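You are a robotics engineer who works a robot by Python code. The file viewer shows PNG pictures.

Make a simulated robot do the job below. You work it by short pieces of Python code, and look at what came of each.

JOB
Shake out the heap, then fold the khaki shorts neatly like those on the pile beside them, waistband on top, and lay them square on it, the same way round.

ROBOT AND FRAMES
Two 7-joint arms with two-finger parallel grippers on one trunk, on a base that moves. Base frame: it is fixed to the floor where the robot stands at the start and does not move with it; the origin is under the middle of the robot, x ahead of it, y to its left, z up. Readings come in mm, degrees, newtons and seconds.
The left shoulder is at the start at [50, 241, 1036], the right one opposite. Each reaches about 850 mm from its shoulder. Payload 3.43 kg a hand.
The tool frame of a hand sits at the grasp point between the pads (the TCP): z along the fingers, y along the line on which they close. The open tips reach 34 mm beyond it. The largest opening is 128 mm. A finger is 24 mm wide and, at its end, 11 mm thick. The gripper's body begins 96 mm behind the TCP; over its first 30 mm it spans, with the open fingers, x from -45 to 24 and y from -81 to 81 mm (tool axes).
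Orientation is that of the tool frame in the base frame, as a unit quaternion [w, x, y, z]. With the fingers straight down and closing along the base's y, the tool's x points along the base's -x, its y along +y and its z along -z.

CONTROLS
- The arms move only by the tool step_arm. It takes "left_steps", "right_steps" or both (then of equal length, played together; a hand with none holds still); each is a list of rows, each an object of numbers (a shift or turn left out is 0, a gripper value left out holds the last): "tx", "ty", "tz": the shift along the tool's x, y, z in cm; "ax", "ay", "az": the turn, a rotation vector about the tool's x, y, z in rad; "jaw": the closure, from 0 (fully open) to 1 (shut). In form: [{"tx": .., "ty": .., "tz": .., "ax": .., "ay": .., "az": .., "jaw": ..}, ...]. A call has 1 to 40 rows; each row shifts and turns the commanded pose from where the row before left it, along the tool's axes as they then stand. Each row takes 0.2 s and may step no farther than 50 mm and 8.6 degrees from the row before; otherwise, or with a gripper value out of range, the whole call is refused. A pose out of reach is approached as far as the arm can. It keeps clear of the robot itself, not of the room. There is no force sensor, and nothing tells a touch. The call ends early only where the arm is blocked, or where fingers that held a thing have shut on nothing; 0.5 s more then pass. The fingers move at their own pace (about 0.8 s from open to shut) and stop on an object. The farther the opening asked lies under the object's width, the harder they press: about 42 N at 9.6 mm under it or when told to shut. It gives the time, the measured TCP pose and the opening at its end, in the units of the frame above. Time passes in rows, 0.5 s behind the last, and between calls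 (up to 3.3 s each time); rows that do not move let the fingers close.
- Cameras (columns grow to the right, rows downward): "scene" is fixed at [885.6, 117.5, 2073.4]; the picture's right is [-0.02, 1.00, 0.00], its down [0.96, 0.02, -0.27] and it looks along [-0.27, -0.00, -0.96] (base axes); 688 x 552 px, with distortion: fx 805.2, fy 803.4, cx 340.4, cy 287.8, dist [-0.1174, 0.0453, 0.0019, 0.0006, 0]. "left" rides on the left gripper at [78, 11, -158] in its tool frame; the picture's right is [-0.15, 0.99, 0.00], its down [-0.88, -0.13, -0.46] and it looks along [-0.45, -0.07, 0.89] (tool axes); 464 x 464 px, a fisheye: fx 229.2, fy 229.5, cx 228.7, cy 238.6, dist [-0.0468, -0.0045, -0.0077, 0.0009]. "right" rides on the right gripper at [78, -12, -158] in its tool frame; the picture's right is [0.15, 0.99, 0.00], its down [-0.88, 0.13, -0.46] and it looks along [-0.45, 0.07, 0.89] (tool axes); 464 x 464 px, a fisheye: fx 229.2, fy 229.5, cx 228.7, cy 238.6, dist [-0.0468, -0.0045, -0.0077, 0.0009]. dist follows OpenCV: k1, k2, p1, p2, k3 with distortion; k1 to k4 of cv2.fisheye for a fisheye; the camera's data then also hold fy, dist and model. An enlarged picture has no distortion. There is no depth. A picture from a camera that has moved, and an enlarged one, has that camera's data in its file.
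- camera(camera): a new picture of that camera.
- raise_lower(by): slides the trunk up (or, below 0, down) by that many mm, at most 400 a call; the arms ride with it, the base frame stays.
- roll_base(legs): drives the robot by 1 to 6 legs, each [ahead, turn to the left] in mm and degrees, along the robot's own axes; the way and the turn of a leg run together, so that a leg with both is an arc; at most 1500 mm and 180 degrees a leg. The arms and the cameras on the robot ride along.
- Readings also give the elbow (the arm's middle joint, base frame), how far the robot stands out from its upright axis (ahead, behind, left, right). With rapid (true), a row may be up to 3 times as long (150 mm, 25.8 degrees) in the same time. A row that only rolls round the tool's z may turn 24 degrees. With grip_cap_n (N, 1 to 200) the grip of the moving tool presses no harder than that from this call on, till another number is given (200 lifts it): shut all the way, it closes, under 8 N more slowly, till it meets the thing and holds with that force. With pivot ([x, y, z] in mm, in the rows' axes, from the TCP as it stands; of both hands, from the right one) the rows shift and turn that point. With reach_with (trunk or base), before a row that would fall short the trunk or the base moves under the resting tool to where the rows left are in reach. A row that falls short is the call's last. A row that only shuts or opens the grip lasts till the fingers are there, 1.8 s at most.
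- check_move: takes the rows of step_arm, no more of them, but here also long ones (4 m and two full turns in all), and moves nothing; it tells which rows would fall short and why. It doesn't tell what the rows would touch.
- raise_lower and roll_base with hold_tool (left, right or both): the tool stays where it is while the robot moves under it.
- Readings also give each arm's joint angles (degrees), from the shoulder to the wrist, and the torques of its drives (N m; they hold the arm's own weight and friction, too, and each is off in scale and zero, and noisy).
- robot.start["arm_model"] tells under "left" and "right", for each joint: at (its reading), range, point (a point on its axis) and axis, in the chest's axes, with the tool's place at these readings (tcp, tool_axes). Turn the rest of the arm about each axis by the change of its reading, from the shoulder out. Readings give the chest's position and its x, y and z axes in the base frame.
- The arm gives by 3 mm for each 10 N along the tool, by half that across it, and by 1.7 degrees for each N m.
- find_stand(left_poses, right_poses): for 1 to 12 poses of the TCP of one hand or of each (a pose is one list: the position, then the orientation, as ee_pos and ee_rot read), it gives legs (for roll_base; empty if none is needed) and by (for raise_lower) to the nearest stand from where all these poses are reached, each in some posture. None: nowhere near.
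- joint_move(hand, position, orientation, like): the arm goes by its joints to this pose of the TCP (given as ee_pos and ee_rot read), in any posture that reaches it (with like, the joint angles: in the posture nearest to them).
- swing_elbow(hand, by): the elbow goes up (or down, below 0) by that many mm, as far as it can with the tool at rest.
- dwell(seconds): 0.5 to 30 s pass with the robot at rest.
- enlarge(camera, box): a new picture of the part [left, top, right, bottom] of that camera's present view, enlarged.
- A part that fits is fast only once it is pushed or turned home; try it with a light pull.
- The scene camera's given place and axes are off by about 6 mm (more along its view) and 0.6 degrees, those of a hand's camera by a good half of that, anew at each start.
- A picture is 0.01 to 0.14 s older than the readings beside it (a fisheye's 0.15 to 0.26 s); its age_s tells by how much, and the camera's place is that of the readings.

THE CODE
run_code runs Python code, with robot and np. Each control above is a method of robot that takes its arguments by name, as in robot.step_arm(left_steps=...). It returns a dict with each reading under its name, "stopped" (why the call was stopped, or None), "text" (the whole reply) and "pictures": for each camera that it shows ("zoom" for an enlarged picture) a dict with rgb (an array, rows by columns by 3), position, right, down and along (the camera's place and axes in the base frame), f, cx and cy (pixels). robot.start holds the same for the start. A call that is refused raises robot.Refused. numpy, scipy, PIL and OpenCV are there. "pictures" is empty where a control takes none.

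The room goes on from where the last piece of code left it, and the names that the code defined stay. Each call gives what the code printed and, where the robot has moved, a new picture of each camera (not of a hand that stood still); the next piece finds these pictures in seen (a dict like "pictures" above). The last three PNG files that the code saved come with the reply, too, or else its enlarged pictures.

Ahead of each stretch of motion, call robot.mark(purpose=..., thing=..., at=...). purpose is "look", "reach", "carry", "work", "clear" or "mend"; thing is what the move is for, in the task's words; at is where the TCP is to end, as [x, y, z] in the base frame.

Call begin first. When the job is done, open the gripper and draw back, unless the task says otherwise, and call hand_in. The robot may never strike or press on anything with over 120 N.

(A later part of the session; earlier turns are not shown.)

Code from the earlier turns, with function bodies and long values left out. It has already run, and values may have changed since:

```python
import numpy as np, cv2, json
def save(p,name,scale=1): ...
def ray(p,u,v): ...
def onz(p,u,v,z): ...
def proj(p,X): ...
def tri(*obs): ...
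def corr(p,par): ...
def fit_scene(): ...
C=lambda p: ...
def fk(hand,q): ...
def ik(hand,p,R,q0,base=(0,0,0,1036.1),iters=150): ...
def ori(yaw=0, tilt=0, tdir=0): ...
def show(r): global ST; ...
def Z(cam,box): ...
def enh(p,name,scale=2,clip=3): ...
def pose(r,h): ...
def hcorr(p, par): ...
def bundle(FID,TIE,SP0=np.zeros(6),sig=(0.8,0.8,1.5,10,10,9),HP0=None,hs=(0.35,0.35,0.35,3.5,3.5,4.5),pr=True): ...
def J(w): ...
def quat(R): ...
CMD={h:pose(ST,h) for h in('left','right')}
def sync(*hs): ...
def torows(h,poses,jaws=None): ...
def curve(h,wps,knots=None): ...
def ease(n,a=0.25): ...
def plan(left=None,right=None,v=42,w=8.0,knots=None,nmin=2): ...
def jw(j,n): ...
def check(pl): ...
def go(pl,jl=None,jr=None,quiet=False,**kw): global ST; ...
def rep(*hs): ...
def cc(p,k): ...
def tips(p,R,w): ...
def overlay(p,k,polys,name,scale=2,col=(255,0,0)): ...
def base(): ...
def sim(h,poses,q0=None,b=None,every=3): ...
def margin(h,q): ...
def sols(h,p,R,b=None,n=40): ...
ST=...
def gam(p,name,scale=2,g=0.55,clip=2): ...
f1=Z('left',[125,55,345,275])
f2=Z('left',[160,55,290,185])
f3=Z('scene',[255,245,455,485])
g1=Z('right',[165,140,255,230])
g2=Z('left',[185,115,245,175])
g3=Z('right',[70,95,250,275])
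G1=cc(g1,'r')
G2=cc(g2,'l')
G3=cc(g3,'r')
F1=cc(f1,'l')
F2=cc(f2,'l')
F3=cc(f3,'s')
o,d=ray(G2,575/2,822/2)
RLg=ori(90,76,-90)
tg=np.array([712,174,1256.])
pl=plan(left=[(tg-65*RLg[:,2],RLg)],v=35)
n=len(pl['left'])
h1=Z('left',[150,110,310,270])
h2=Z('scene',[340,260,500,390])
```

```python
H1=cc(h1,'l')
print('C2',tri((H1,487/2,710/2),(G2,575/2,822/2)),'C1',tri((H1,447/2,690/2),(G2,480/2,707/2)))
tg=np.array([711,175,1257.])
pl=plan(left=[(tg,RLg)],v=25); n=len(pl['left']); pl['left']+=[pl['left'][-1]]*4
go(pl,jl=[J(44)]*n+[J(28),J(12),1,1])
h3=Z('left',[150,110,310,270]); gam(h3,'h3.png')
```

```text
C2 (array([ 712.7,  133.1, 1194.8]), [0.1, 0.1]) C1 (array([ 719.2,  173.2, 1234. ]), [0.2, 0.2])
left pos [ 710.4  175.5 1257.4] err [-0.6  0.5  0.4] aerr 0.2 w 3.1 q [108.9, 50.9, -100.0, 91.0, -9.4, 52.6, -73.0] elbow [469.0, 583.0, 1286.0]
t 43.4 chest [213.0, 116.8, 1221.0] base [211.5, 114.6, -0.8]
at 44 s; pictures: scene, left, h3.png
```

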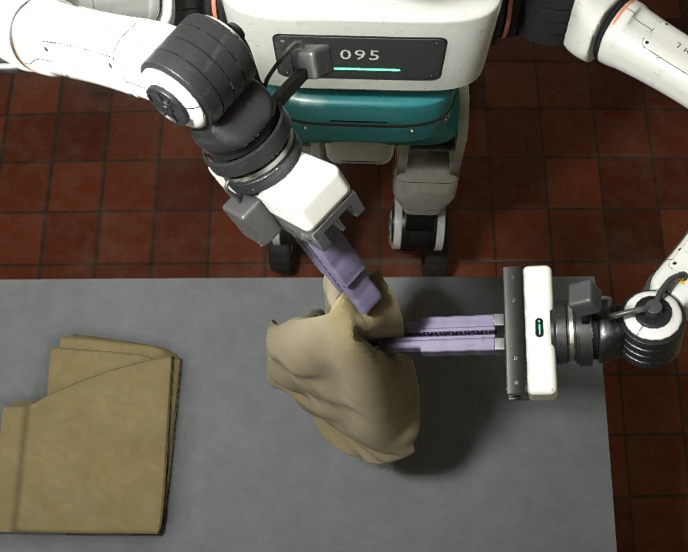

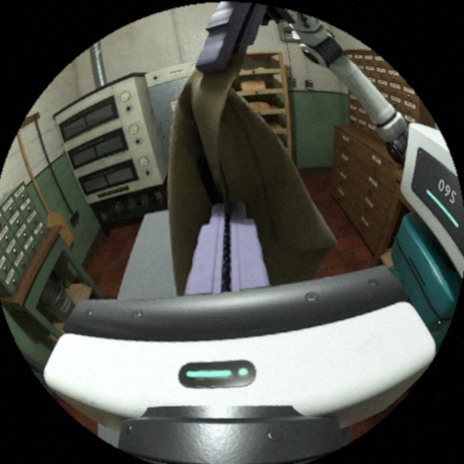

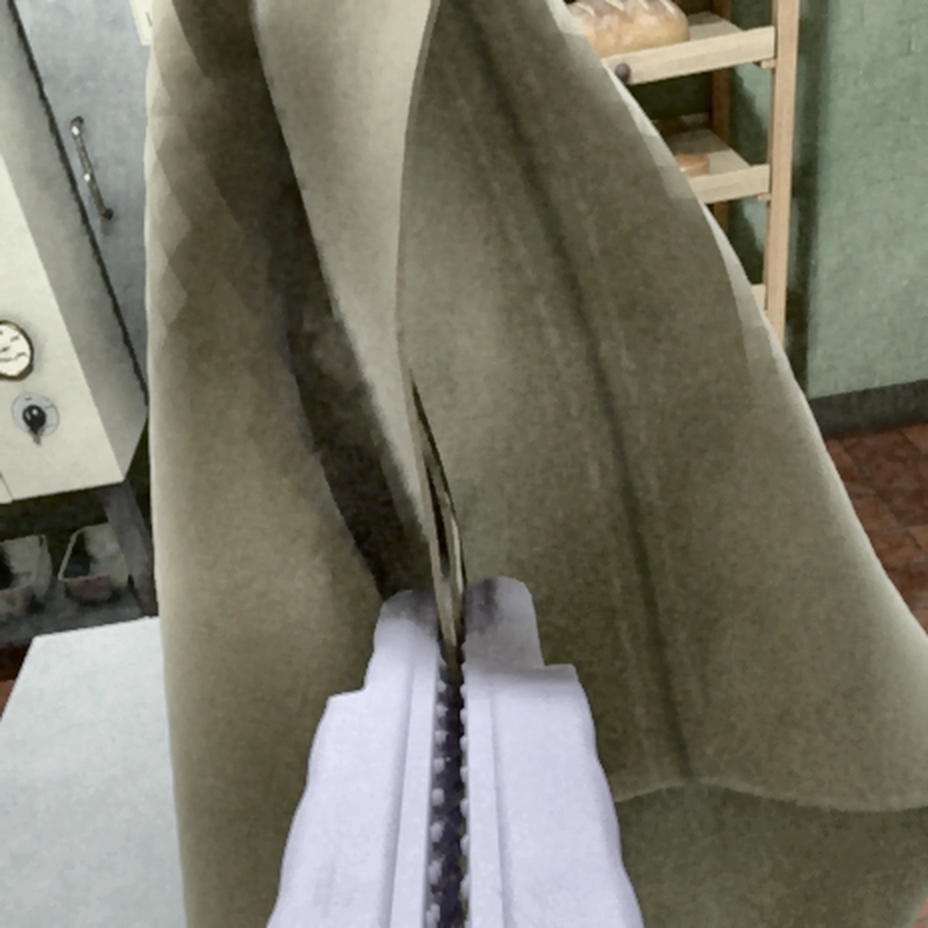

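```python
RL1=ori(90,50,-90); RR1=ori(-55,45,65)
pl=plan(left=[([700,250,1320],ori(90,63,-90)),([690,290,1415],RL1)],right=[([692,135,1362],ori(-47,40,57)),([692,170,1315],RR1)],v=25,knots=[0,.5,1])
check(pl)
for (a,Ra),(b_,Rb_) in zip(pl['left'],pl['right']): print(round(np.linalg.norm(a+17*Ra[:,2]-b_-22*Rb_[:,2])),end=' ')
print()
ql,_=sim('left',pl['left']); qr,_=sim('right',pl['right'])
bak=dict(CMD); CMD['right']=pl['right'][-1]
RR2=ori(-90,70,90)
p2=plan(right=[(CMD['right'][0]-70*RR1[:,2]+[0,-20,-25],RR1),([690,10,1130],RR2)])
sim('right',p2['right'],qr); CMD.update(bak)
```

```text
11 rows; every row is in reach
131 124 113 104 96 92 94 104 119 132 140 
0 [110.0, 51.0, -101.0, 90.0, -10.0, 54.0, -72.0] e0.2
3 [119.0, 53.0, -103.0, 85.0, -15.0, 66.0, -64.0] e0.0
6 [129.0, 49.0, -104.0, 74.0, -19.0, 80.0, -57.0] e0.1
9 [135.0, 41.0, -104.0, 58.0, -21.0, 95.0, -54.0] e0.1
10 [136.0, 39.0, -104.0, 55.0, -22.0, 98.0, -54.0] e0.0
0 [138.0, 20.0, -92.0, 71.0, -54.0, 82.0, -81.0] e0.1
3 [136.0, 22.0, -92.0, 76.0, -54.0, 75.0, -74.0] e0.0
6 [133.0, 24.0, -93.0, 82.0, -54.0, 67.0, -67.0] e0.5
9 [130.0, 24.0, -94.0, 87.0, -54.0, 59.0, -61.0] e0.3
10 [129.0, 24.0, -95.0, 87.0, -54.0, 58.0, -60.0] e0.1
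0 [130.0, 27.0, -94.0, 89.0, -54.0, 59.0, -60.0] e0.3
3 [129.0, 39.0, -92.0, 92.0, -47.0, 65.0, -63.0] e0.0
6 [119.0, 50.0, -91.0, 95.0, -37.0, 63.0, -63.0] e0.0
9 [100.0, 58.0, -93.0, 98.0, -27.0, 56.0, -72.0] e0.1
11 [92.0, 57.0, -94.0, 96.0, -22.0, 54.0, -78.0] e0.0
at 46 s; pictures: scene
```

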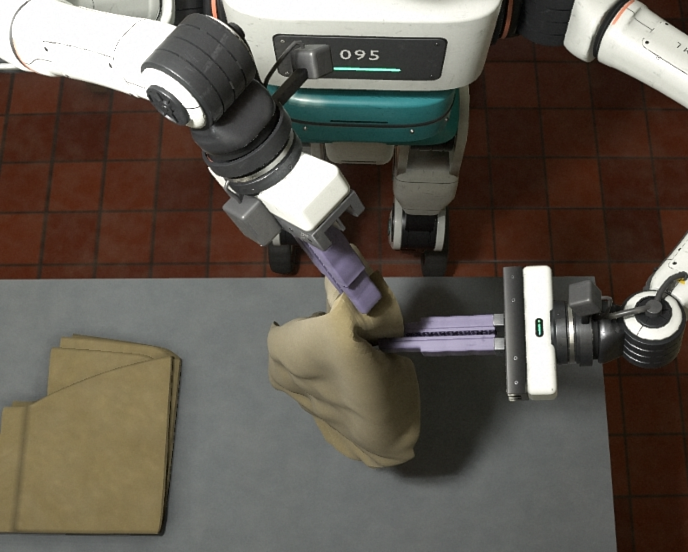

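```python
robot.mark(purpose='work',thing='shake out the shorts: hang them from one waist corner',at=[690,290,1415])
pl=plan(left=[([700,255,1320],ori(90,63,-90)),([690,290,1415],RL1)],right=[([692,135,1365],ori(-47,40,57)),([692,178,1325],RR1)],v=25,knots=[0,.5,1])
n=len(pl['left'])
for h in pl: pl[h]+=[pl[h][-1]]*2
go(pl,jr=[None]*n+[J(40),J(70)])
robot.mark(purpose='reach',thing='other waist corner of the khaki shorts',at=[690,200,1060])
p2=plan(right=[(CMD['right'][0]-70*RR1[:,2]+[0,-20,-25],RR1),([690,20,1140],RR2)])
go(p2,jr=J(80))
```

```text
left pos [ 689.6  290.7 1415.3] err [-0.4  0.7  0.3] aerr 0.3 w 3.1 q [136.2, 38.8, -104.7, 55.2, -21.4, 97.9, -53.6] elbow [448.0, 534.0, 1400.0]
right pos [ 691.6  178.3 1325.8] err [-0.4  0.3  0.8] aerr 0.4 w 69.6 q [129.4, 22.6, -93.1, 85.3, -55.0, 59.2, -59.0] elbow [486.0, -228.0, 1406.0]
t 49.4 chest [213.0, 116.9, 1220.8] base [211.5, 114.6, -0.8]
right pos [ 689.8   20.3 1140.9] err [-0.2  0.3  0.9] aerr 0.3 w 79.4 q [91.9, 56.5, -92.3, 96.5, -23.8, 53.2, -75.6] elbow [444.0, -375.0, 1226.0]
t 52.3 chest [213.0, 116.9, 1221.1] base [211.5, 114.6, -0.8]
at 52 s; pictures: scene, right, left
```

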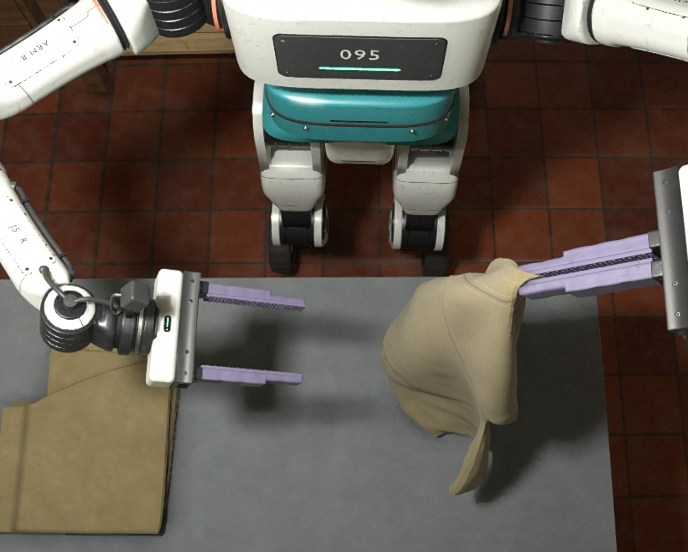

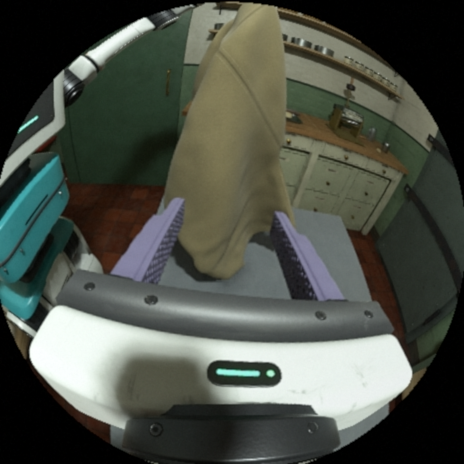

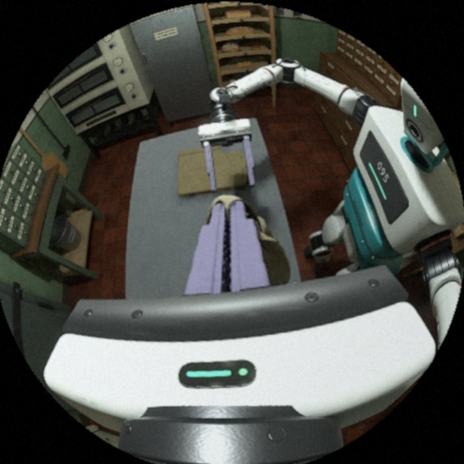

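```python
i1=Z('right',[90,5,370,285]); i2=Z('scene',[360,245,560,505]); i3=Z('right',[160,10,310,160])
gam(i1,'i1.png',2,0.8); enh(i2,'i2.png',1.5,2); gam(i3,'i3.png',2,0.8)
```

```text
at 56 s; pictures: i1.png, i2.png, i3.png
```

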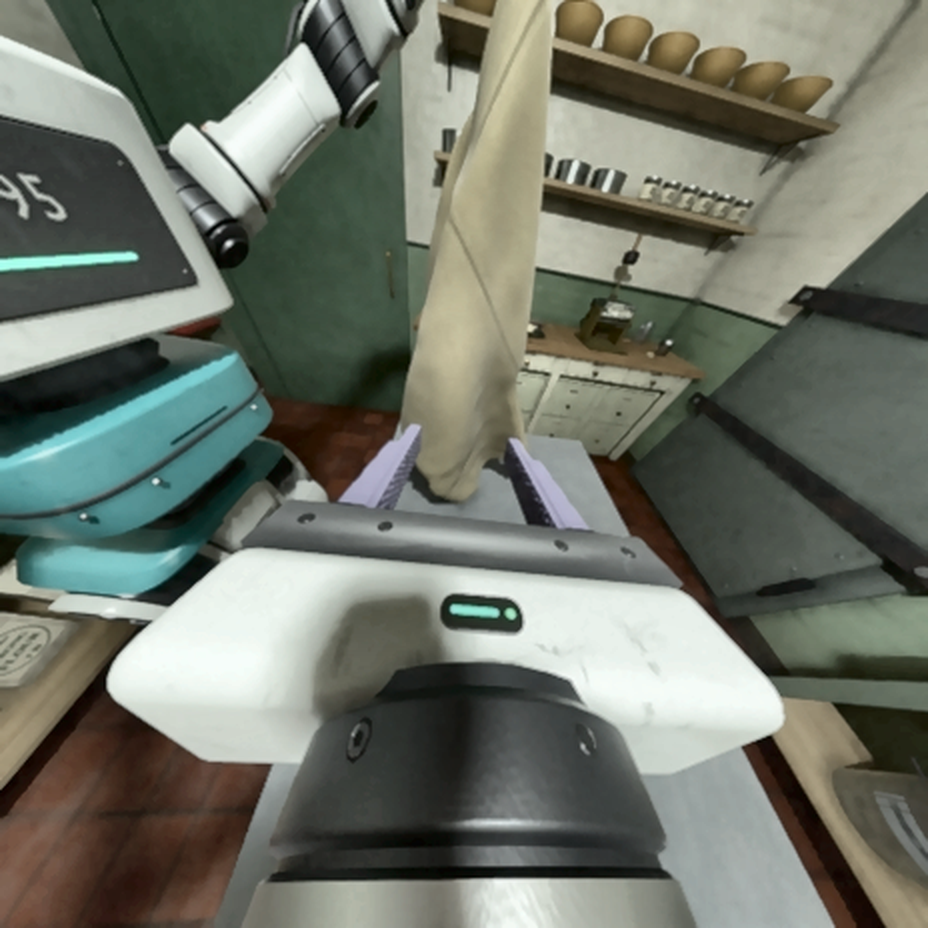

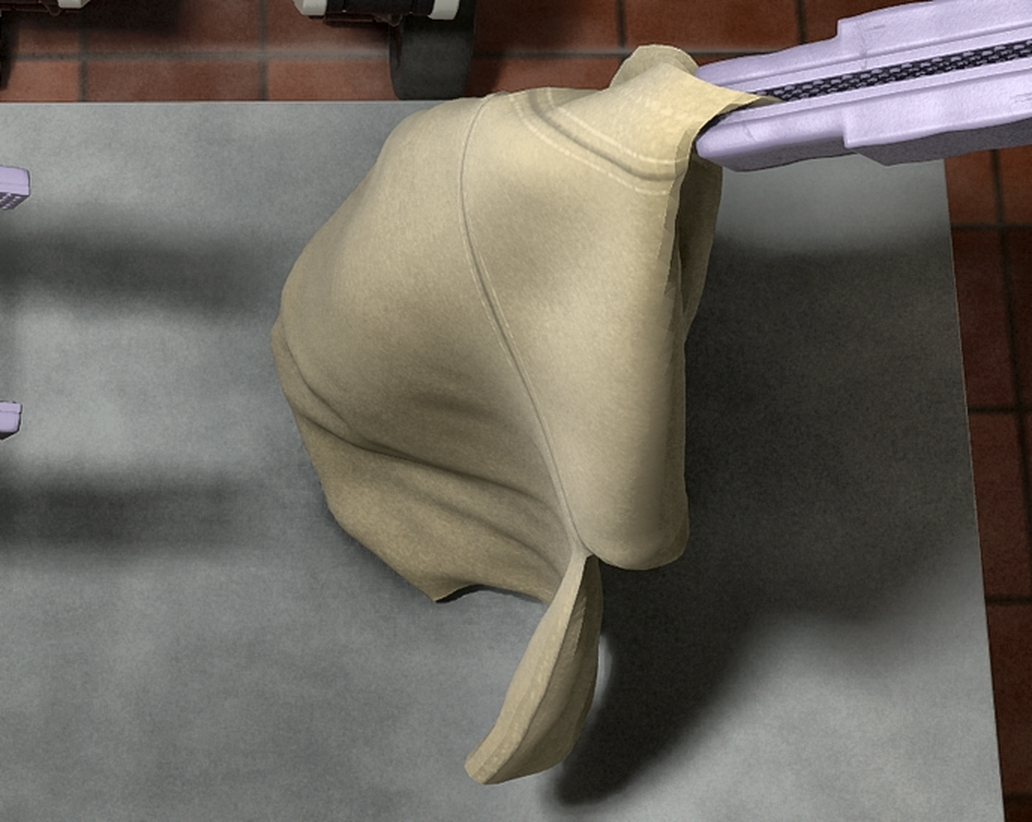

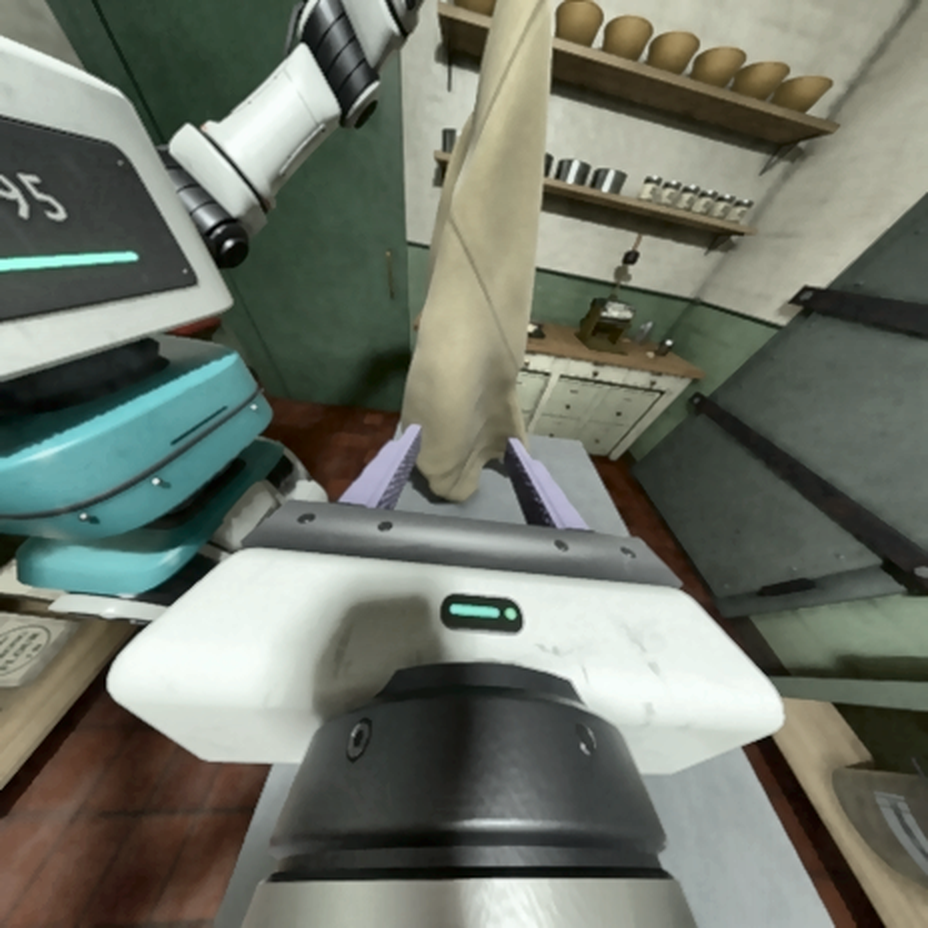

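```python
j1=Z('left',[190,175,315,300]); j2=Z('right',[150,90,300,240]); j3=Z('scene',[460,250,560,370])
gam(j1,'j1.png',2,0.6); gam(j2,'j2.png',2,0.8); gam(j3,'j3.png',1.5,0.7)
```

```text
at 57 s; pictures: j1.png, j2.png, j3.png
```

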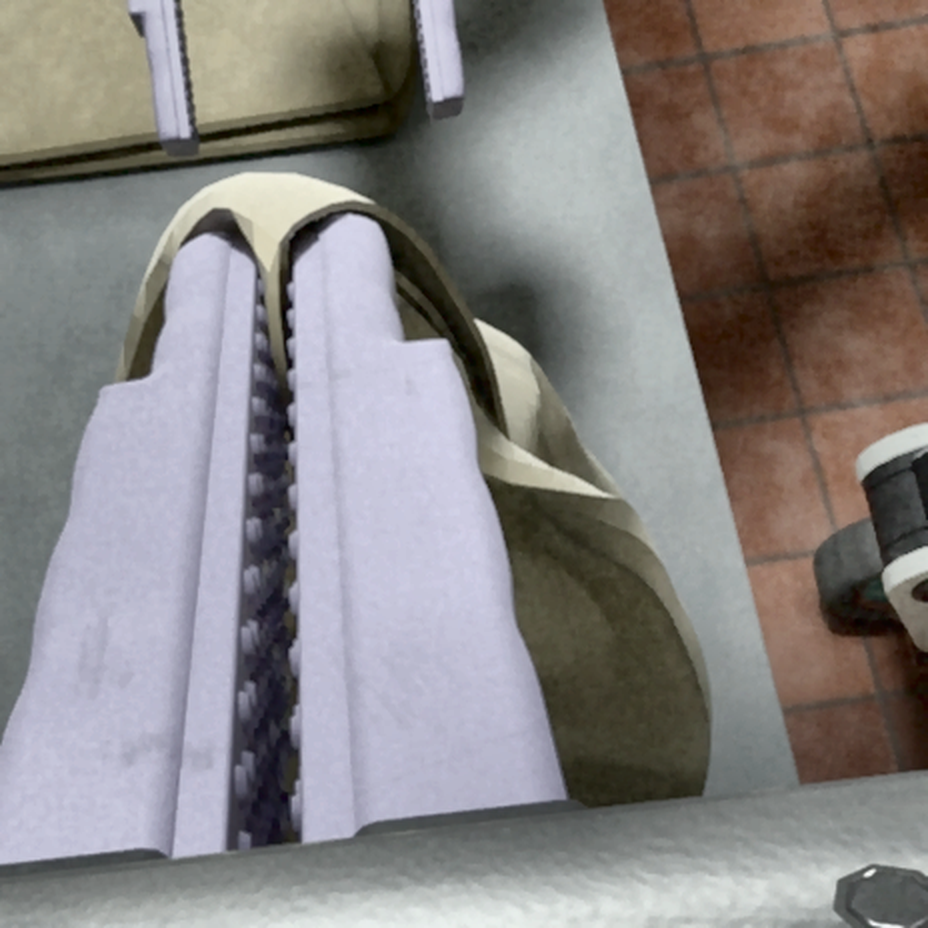

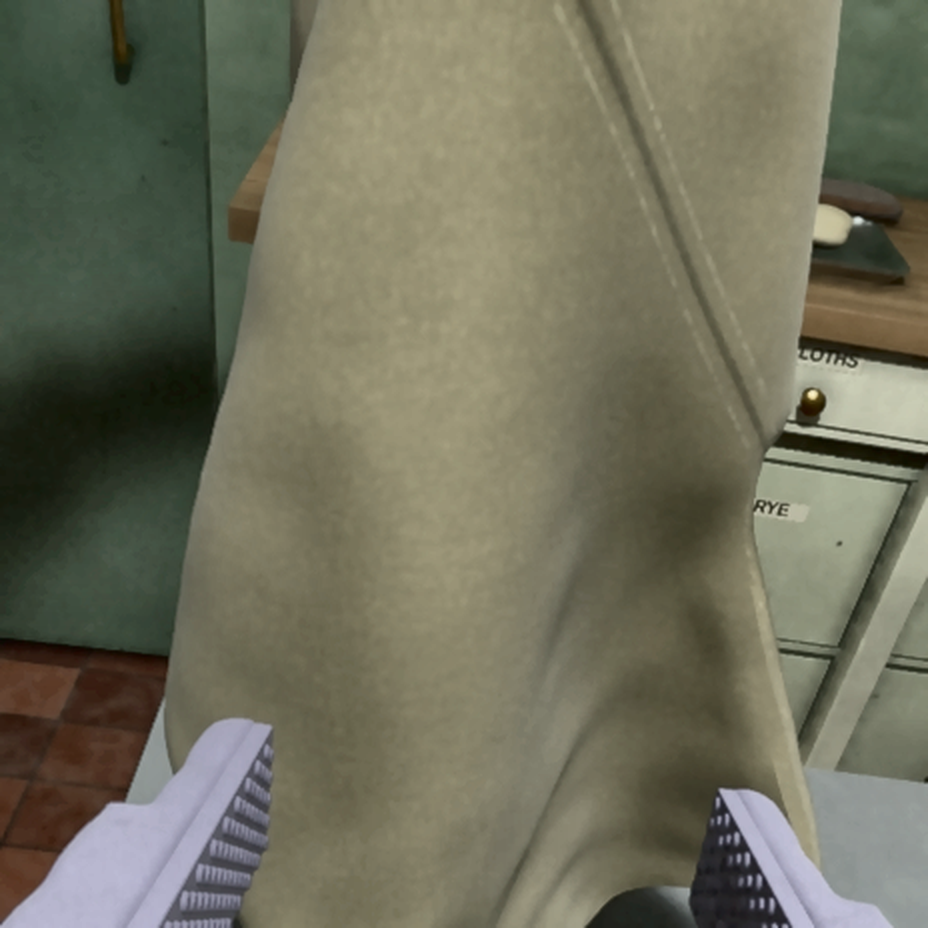

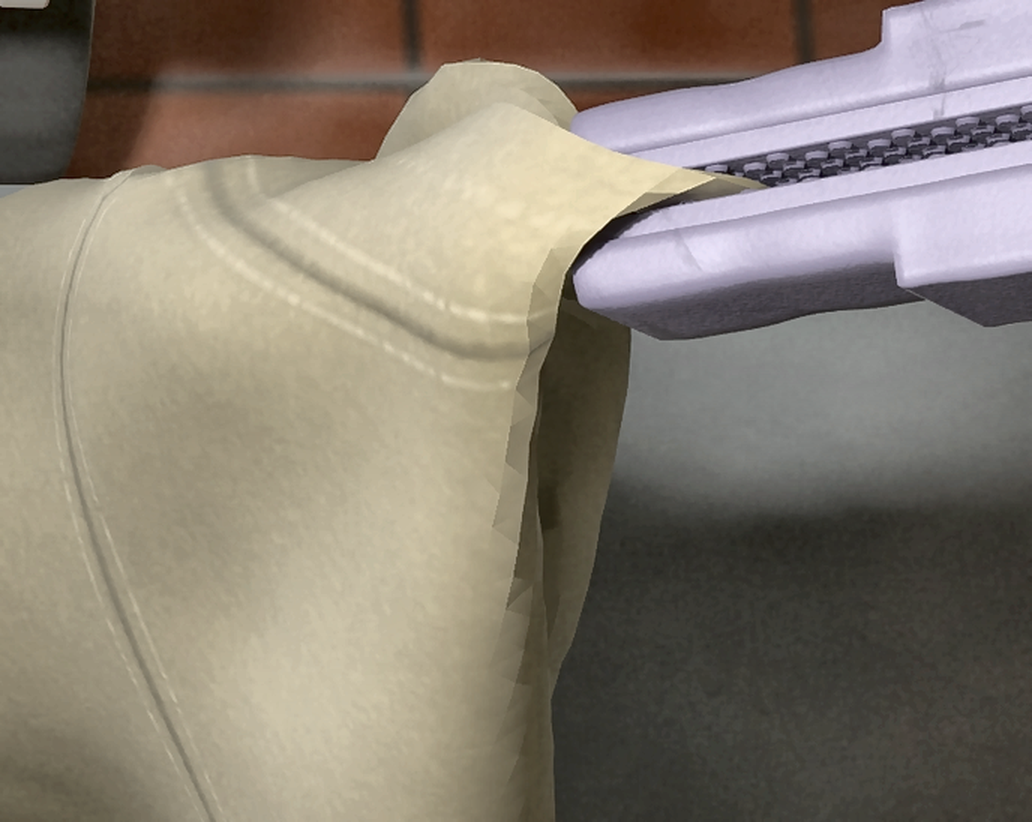

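```python
RL2=ori(205,50,25); RR3=ori(-115,68,65)
wl=[([760,270,1440],ori(148,52,-32)),([800,250,1440],RL2)]
pl=plan(left=wl,right=[([690,35,1135],ori(-102,69,78)),([690,50,1130],RR3)],knots=[0,.5,1]); check(pl)
ql,_=sim('left',pl['left']); qr,_=sim('right',pl['right'],every=8)
```

```text
19 rows; every row is in reach
0 [137.0, 39.0, -105.0, 56.0, -22.0, 96.0, -52.0] e0.3
3 [142.0, 41.0, -108.0, 63.0, -26.0, 85.0, -41.0] e0.0
6 [151.0, 41.0, -116.0, 73.0, -36.0, 69.0, -18.0] e0.0
9 [160.0, 34.0, -127.0, 80.0, -47.0, 59.0, 10.0] e0.0
12 [164.0, 19.0, -136.0, 77.0, -52.0, 59.0, 35.0] e0.1
15 [162.0, 4.0, -142.0, 66.0, -52.0, 68.0, 52.0] e0.1
18 [159.0, -3.0, -145.0, 57.0, -52.0, 75.0, 58.0] e0.5
0 [92.0, 57.0, -92.0, 97.0, -24.0, 53.0, -75.0] e0.0
8 [95.0, 60.0, -97.0, 108.0, -30.0, 36.0, -65.0] e0.0
16 [109.0, 60.0, -114.0, 119.0, -46.0, 15.0, -42.0] e0.2
18 [112.0, 59.0, -117.0, 120.0, -47.0, 13.0, -39.0] e0.4
at 57 s; pictures: scene
```

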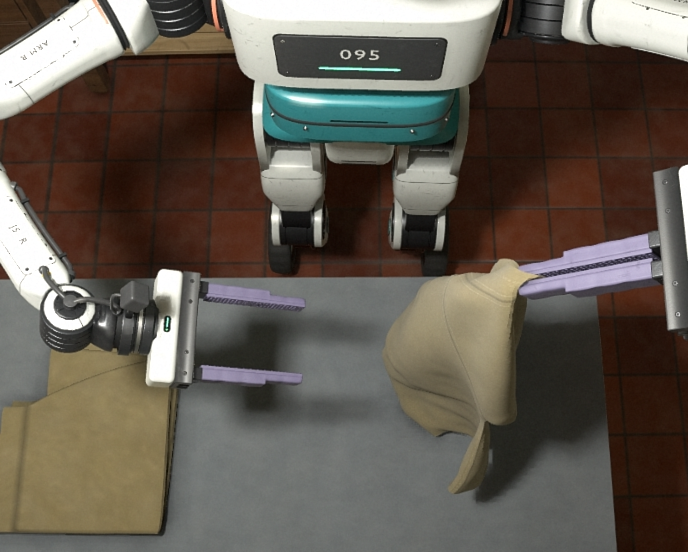

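```python
robot.mark(purpose='work',thing='turn the hanging shorts to bring the other waist corner to the right hand',at=[780,260,1440])
wl=[([745,280,1440],ori(148,50,-32)),([780,260,1440],ori(205,48,25))]
pl=plan(left=wl,w=7); go(pl)
```

```text
left pos [ 779.7  260.6 1440.3] err [-0.3  0.6  0.3] aerr 0.3 w 3.1 q [151.4, 8.4, -119.1, 60.8, -75.2, 89.8, 64.4] elbow [423.0, 383.0, 1487.0]
t 61.4 chest [213.0, 116.9, 1220.5] base [211.5, 114.6, -0.8]
at 61 s; pictures: scene, left
```

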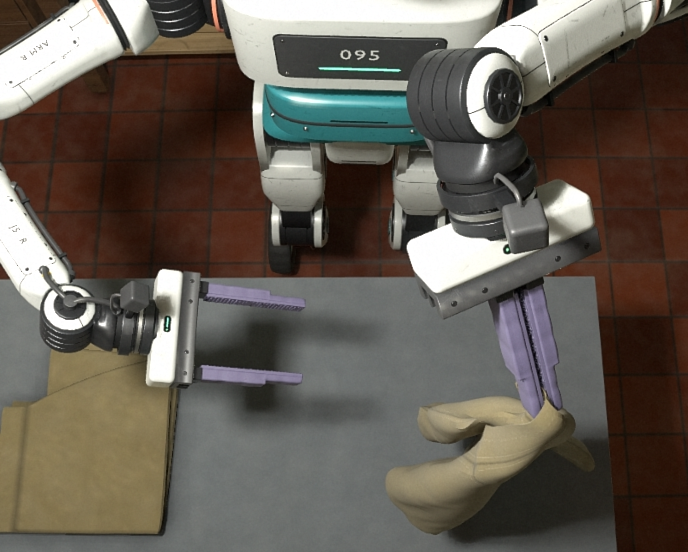

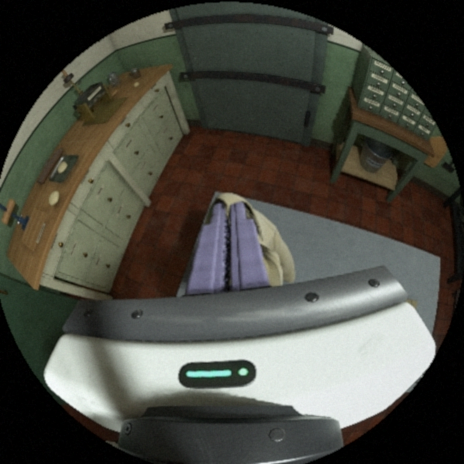

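```python
k0=robot.camera(camera='right')['pictures']['right']; k1=Z('right',[190,70,350,230]); k2=Z('scene',[380,280,600,500])
gam(k0,'k0.png',2,0.7); gam(k1,'k1.png',2,0.7); gam(k2,'k2.png',1.5,0.8)
```

```text
at 62 s; pictures: k0.png, k1.png, k2.png
```

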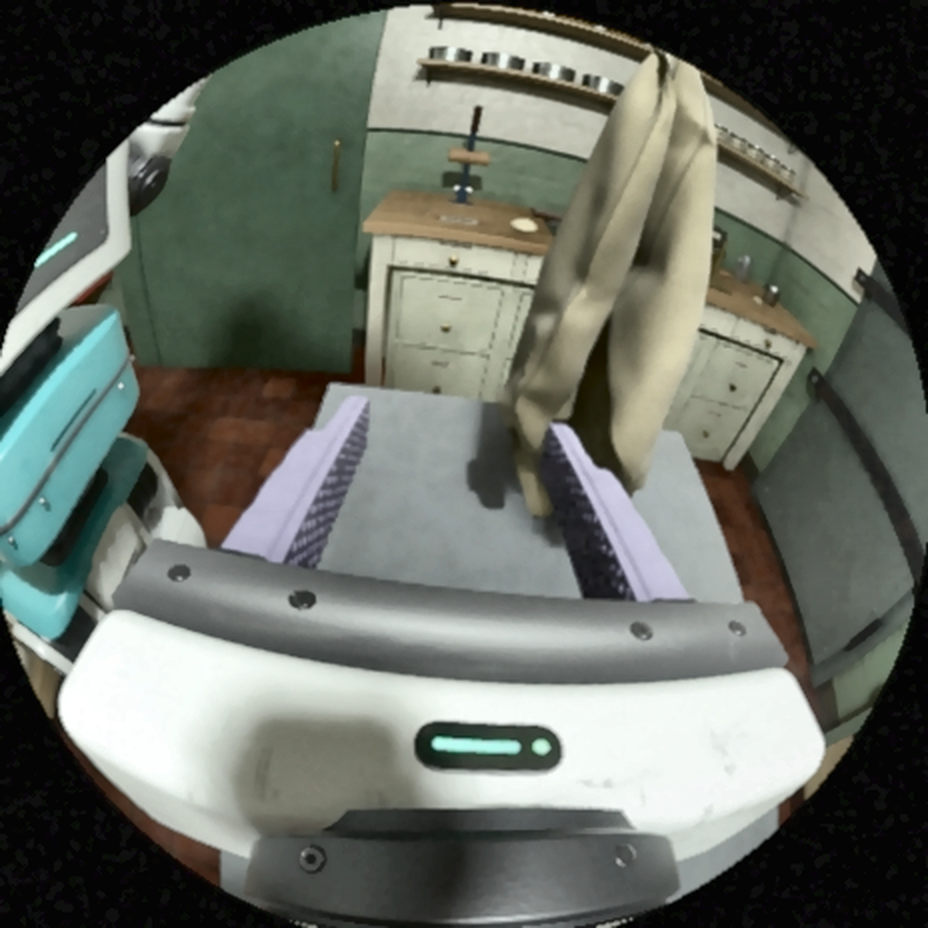

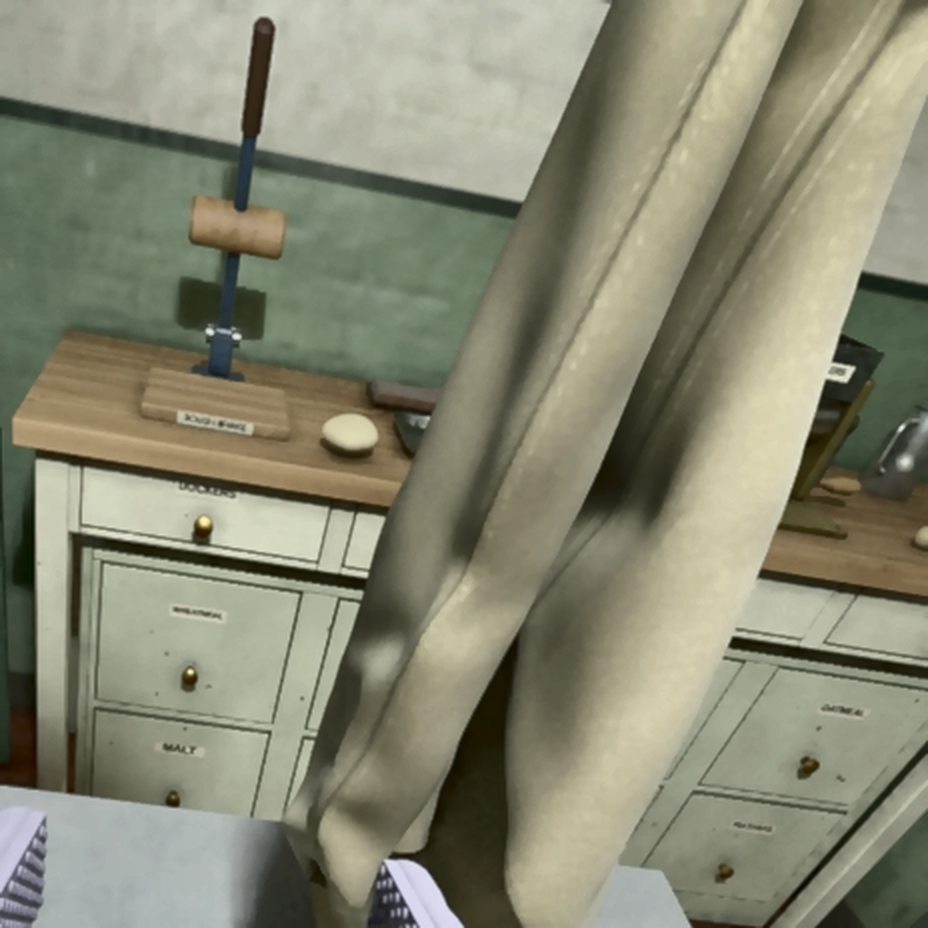

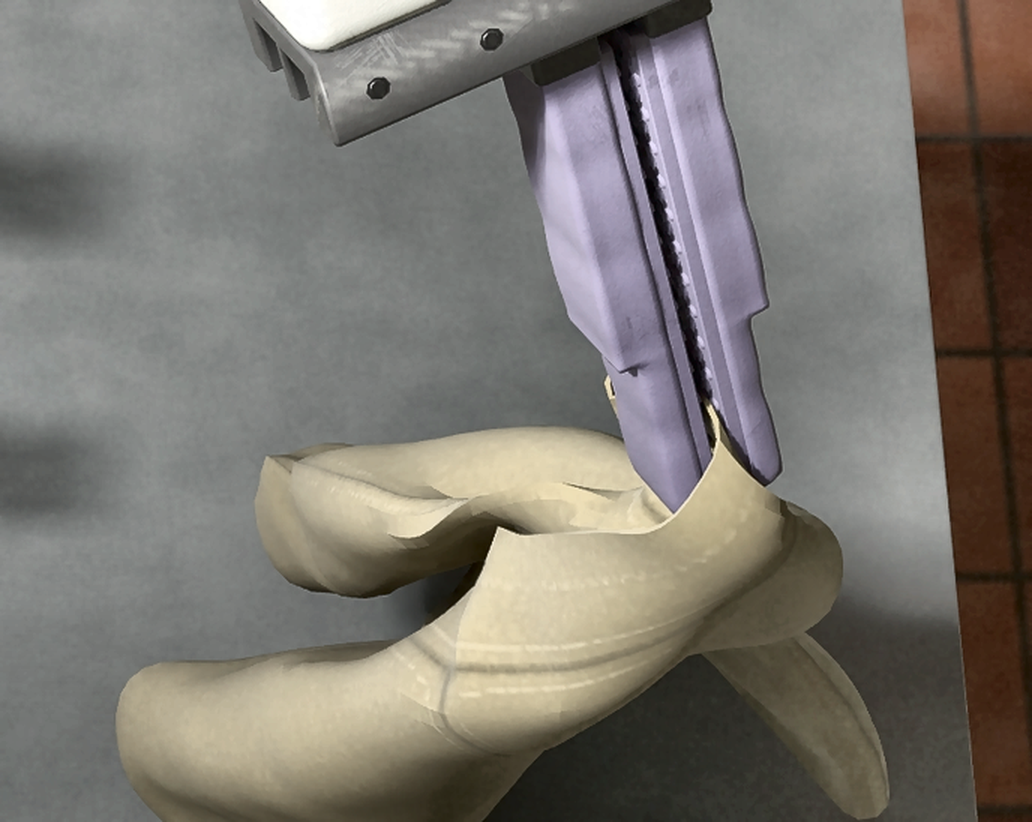

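```python
k0=robot.camera(camera='right')['pictures']['right']; k1=Z('right',[220,110,370,260]); k2=Z('scene',[370,370,610,552])
gam(k0,'k0.png',2,0.7); gam(k1,'k1.png',2,0.7); gam(k2,'k2.png',1.5,0.8)
```

```text
at 62 s; pictures: k0.png, k1.png, k2.png
```

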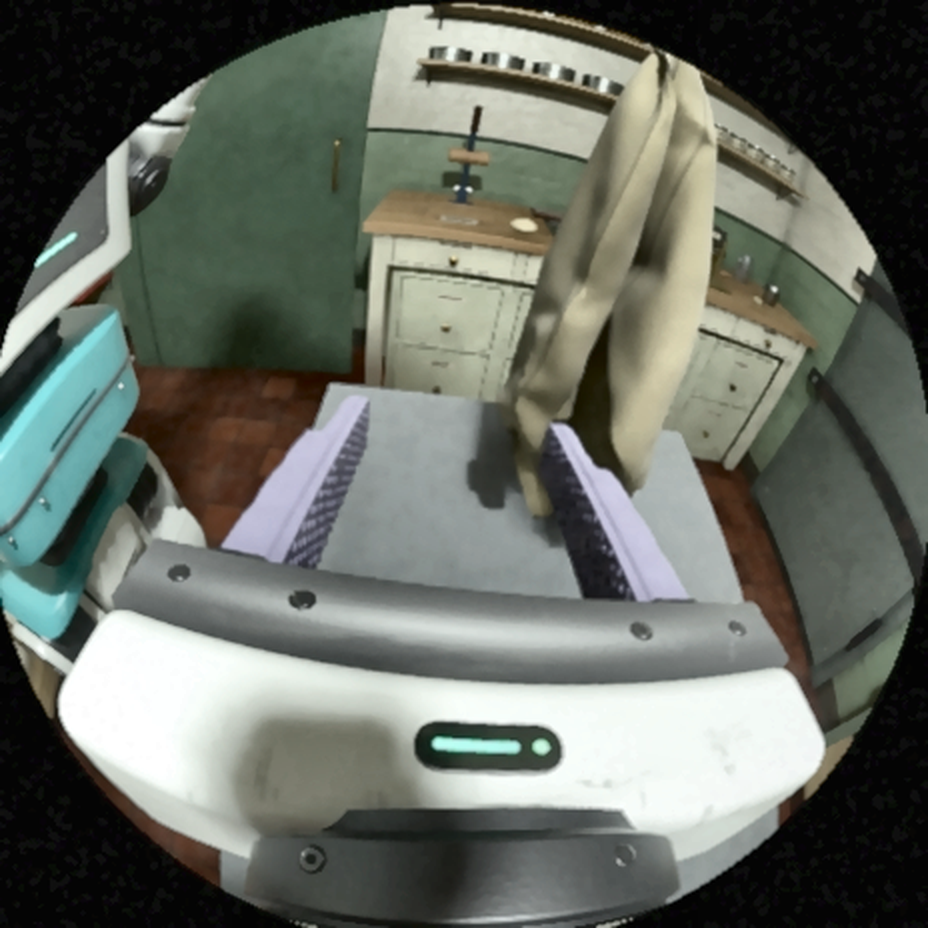

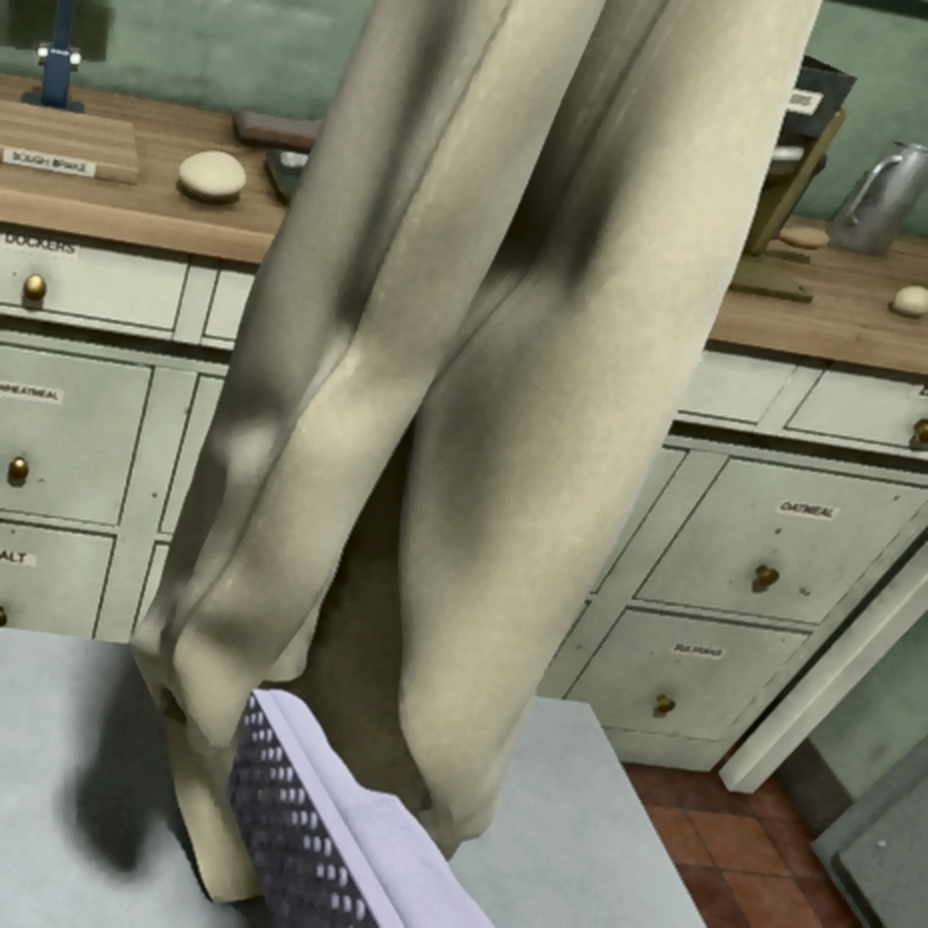

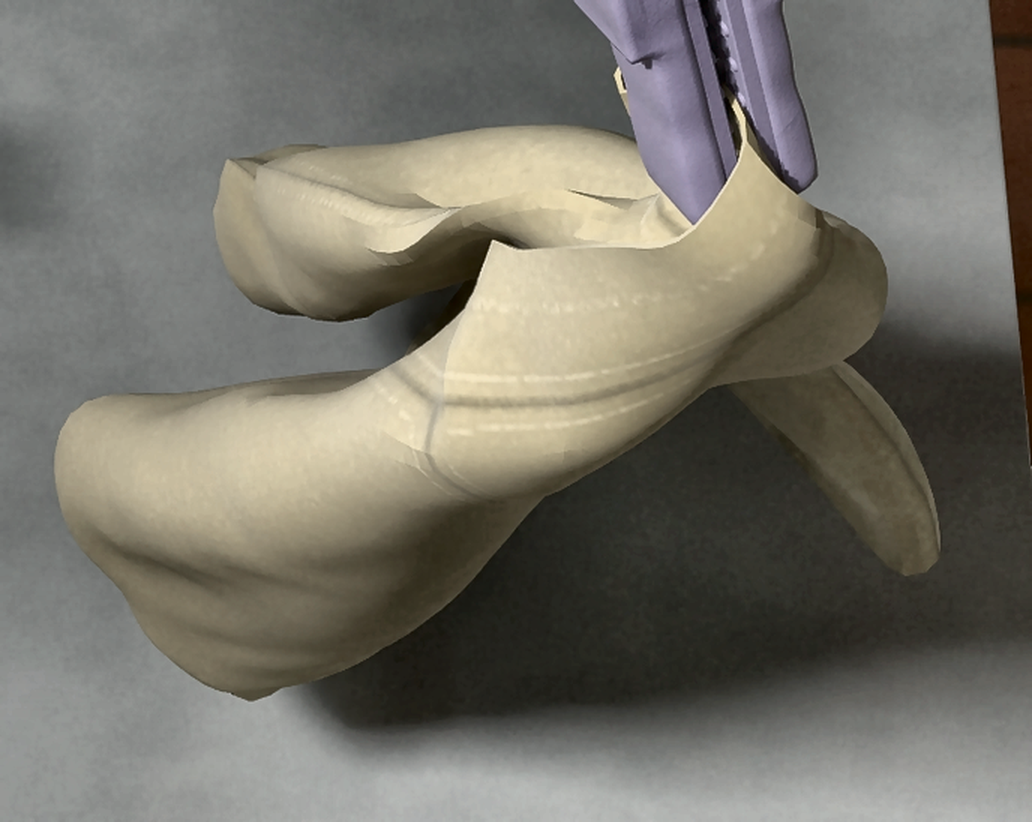

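```python
K0=cc(k0,'r');K1=cc(k1,'r');K2=cc(k2,'s')
print('near lobe tip',tri((K1,178/2,655/2),(K2,257/1.5,168/1.5)))
print('far lobe tip',tri((K1,425/2,810/2),(K2,60/1.5,440/1.5)))
print('far lobe low',tri((K1,480/2,835/2),(K2,252/1.5,698/1.5)))
print('seam kink',tri((K1,355/2,345/2),(K2,372/1.5,250/1.5)))
print('top kink',tri((K0,672/2,85/2),(K2,492/1.5,242/1.5)))
for nm,(u,v) in dict(groove1=(650,20),groove2=(530,275),groove3=(440,375),piece=(303,665)).items():
    o,d=ray(K1,u/2,v/2); print(nm,[o+d*(y-o[1])/d[1] for y in (180,220,260,300)])
print(pose(ST,'left')[0]+34*pose(ST,'left')[1][:,2], K1['position'])
```

```text
near lobe tip (array([ 749.4,  216. , 1024.3]), [0.7, 0.7])
far lobe tip (array([ 835.3,  153.8, 1021.2]), [3.9, 3.9])
far lobe low (array([909.2, 218.9, 946.7]), [2.9, 2.9])
seam kink (array([ 783.6,  237.1, 1140.9]), [2.7, 2.7])
top kink (array([ 805.2,  236.4, 1338.5]), [0.6, 0.6])
groove1 [array([ 800.6,  180. , 1239. ]), array([ 818.2,  220. , 1235.3]), array([ 835.7,  260. , 1231.5]), array([ 853.2,  300. , 1227.7])]
groove2 [array([ 800.5,  180. , 1186.5]), array([ 818. ,  220. , 1175.2]), array([ 835.5,  260. , 1164. ]), array([ 853. ,  300. , 1152.7])]
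groove3 [array([ 789.1,  180. , 1158.6]), array([ 804.9,  220. , 1143.4]), array([ 820.8,  260. , 1128.2]), array([ 836.7,  300. , 1113. ])]
piece [array([ 785.6,  180. , 1055. ]), array([ 800.9,  220. , 1025. ]), array([816.3, 260. , 995.1]), array([831.7, 300. , 965.2])]
[ 802.5  271.2 1417.4] [ 677.2 -101.7 1265.6]
at 62 s; pictures: none, as the robot has not moved
```

```python
robot.mark(purpose='reach',thing='other waist corner of the khaki shorts',at=[800,250,1075])
RR3=ori(-88,74,92)
pl=plan(right=[([828,75,1095],RR3)]); n=len(pl['right']); go(pl,jr=np.linspace(J(75),J(50),n))
l1=Z('right',[130,60,330,260]); gam(l1,'l1.png',2,0.5,3)
```

```text
right pos [ 827.7   75.  1096.2] err [-0.3  0.   1.2] aerr 0.1 w 49.7 q [83.7, 23.8, -89.1, 44.6, -18.2, 71.2, -90.2] elbow [548.0, -236.0, 1190.0]
t 63.9 chest [213.0, 116.8, 1221.9] base [211.5, 114.6, -0.8]
at 64 s; pictures: scene, right, l1.png
```

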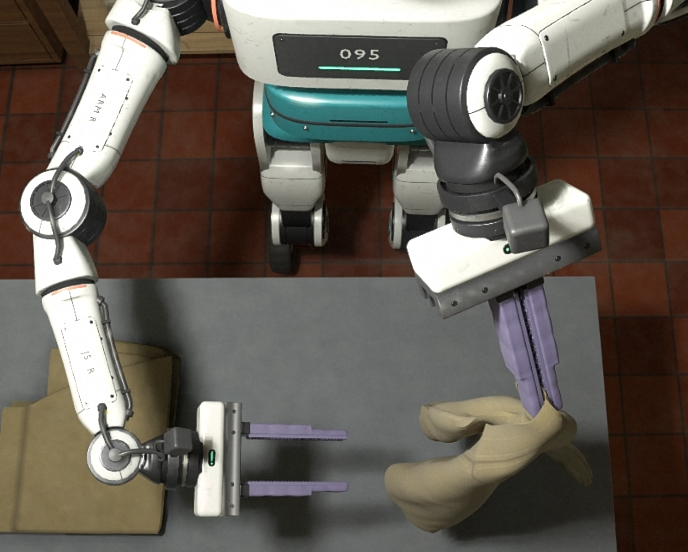

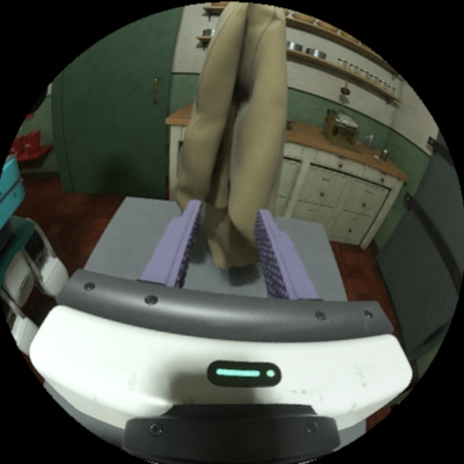

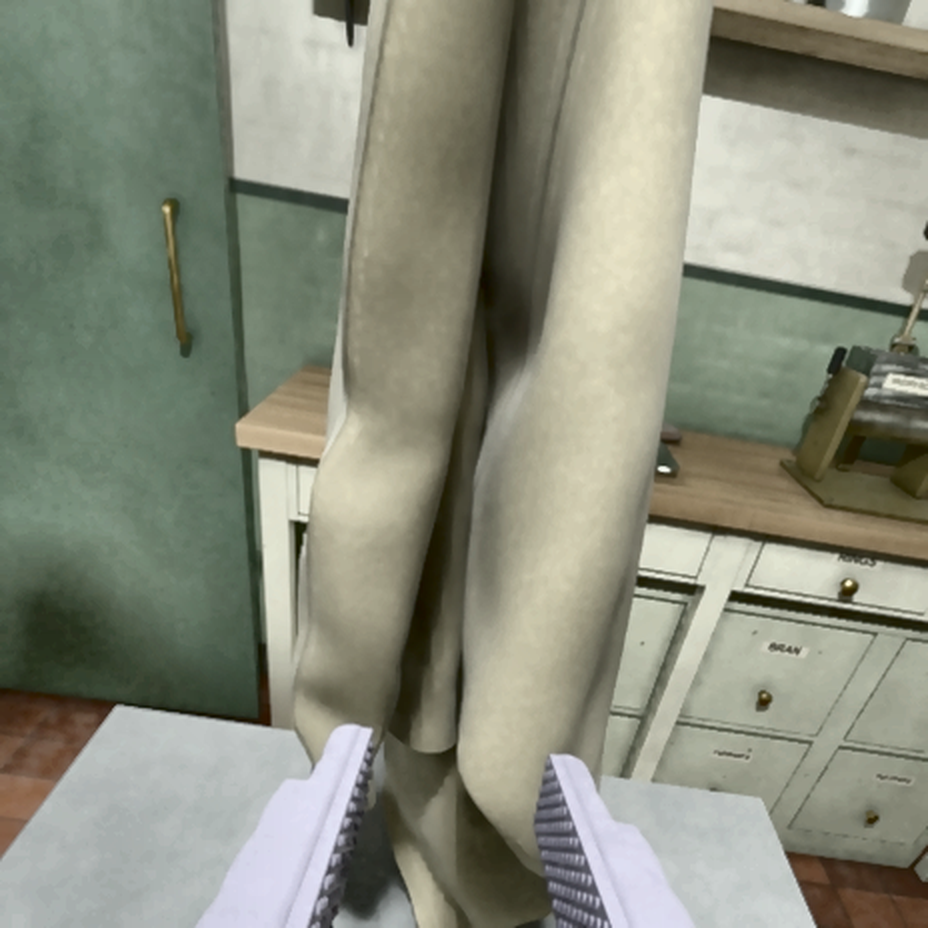

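```python
wl=[([785,265,1445],ori(113,55,23)),([790,270,1450],ori(20,62,20))]
pl=plan(left=wl,w=8); check(pl); ql,_=sim('left',pl['left'])
```

```text
29 rows; every row is in reach
0 [151.0, 9.0, -119.0, 62.0, -76.0, 89.0, 63.0] e0.1
3 [151.0, 9.0, -119.0, 62.0, -77.0, 89.0, 52.0] e0.2
6 [151.0, 9.0, -118.0, 64.0, -79.0, 89.0, 35.0] e0.3
9 [152.0, 10.0, -118.0, 66.0, -81.0, 88.0, 13.0] e0.4
12 [152.0, 12.0, -117.0, 69.0, -83.0, 87.0, -10.0] e0.4
15 [152.0, 13.0, -117.0, 71.0, -85.0, 86.0, -32.0] e0.4
18 [152.0, 13.0, -117.0, 73.0, -87.0, 85.0, -54.0] e0.4
21 [153.0, 14.0, -117.0, 75.0, -89.0, 83.0, -76.0] e0.4
24 [153.0, 15.0, -117.0, 77.0, -90.0, 82.0, -95.0] e0.3
27 [153.0, 16.0, -117.0, 78.0, -91.0, 81.0, -106.0] e0.2
28 [153.0, 16.0, -117.0, 79.0, -91.0, 81.0, -108.0] e0.1
at 65 s; pictures: scene
```

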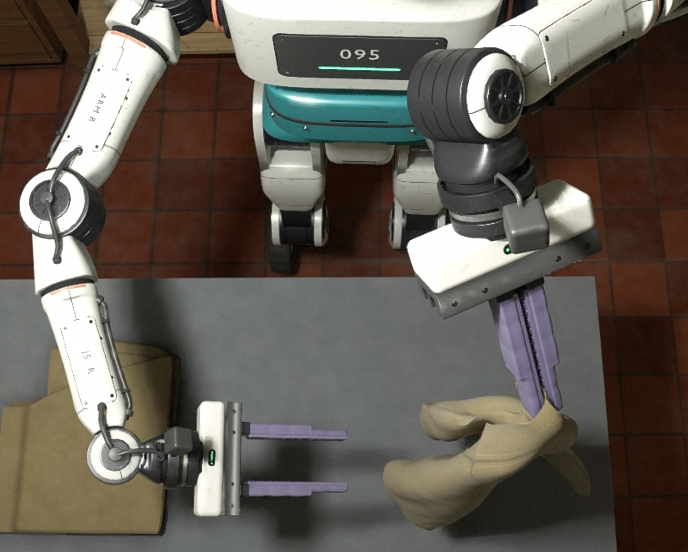

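```python
robot.mark(purpose='work',thing='shake out the shorts: unroll the waistband',at=[790,270,1480])
wl=[([785,265,1460],ori(113,55,23)),([790,270,1480],ori(20,62,20))]
pl=plan(left=wl,w=8.4); go(pl)
```

```text
left pos [ 790.   270.1 1480.8] err [0.  0.1 0.8] aerr 0.2 w 3.1 q [153.1, 14.4, -115.2, 71.0, -89.5, 82.9, -113.5] elbow [412.0, 415.0, 1489.0]
t 70.9 chest [213.0, 116.8, 1221.6] base [211.5, 114.6, -0.8]
at 71 s; pictures: scene, left
```

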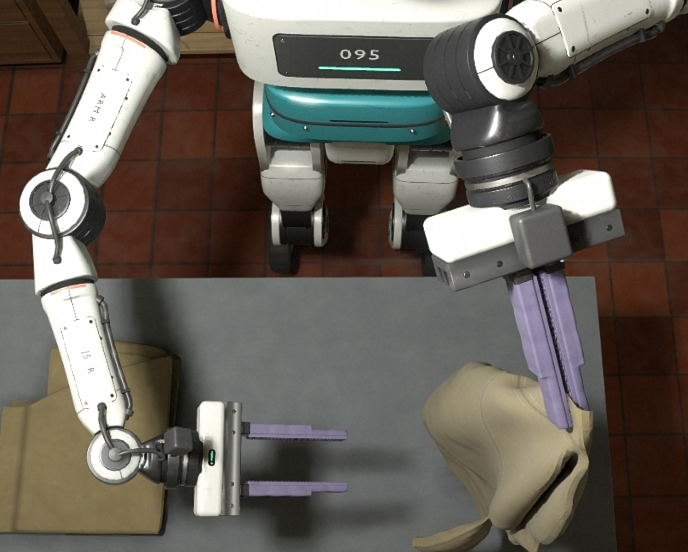

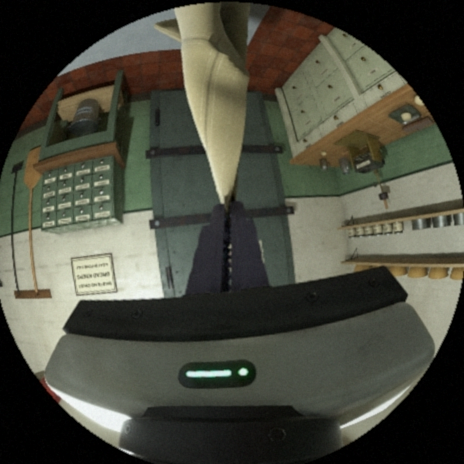

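```python
m0=robot.camera(camera='right')['pictures']['right']; m1=robot.camera(camera='left')['pictures']['left']; m2=Z('scene',[370,330,640,552])
gam(m0,'m0.png',2,0.7); gam(m1,'m1.png',2,0.7); gam(m2,'m2.png',1.5,0.8)
```

```text
at 72 s; pictures: m0.png, m1.png, m2.png
```

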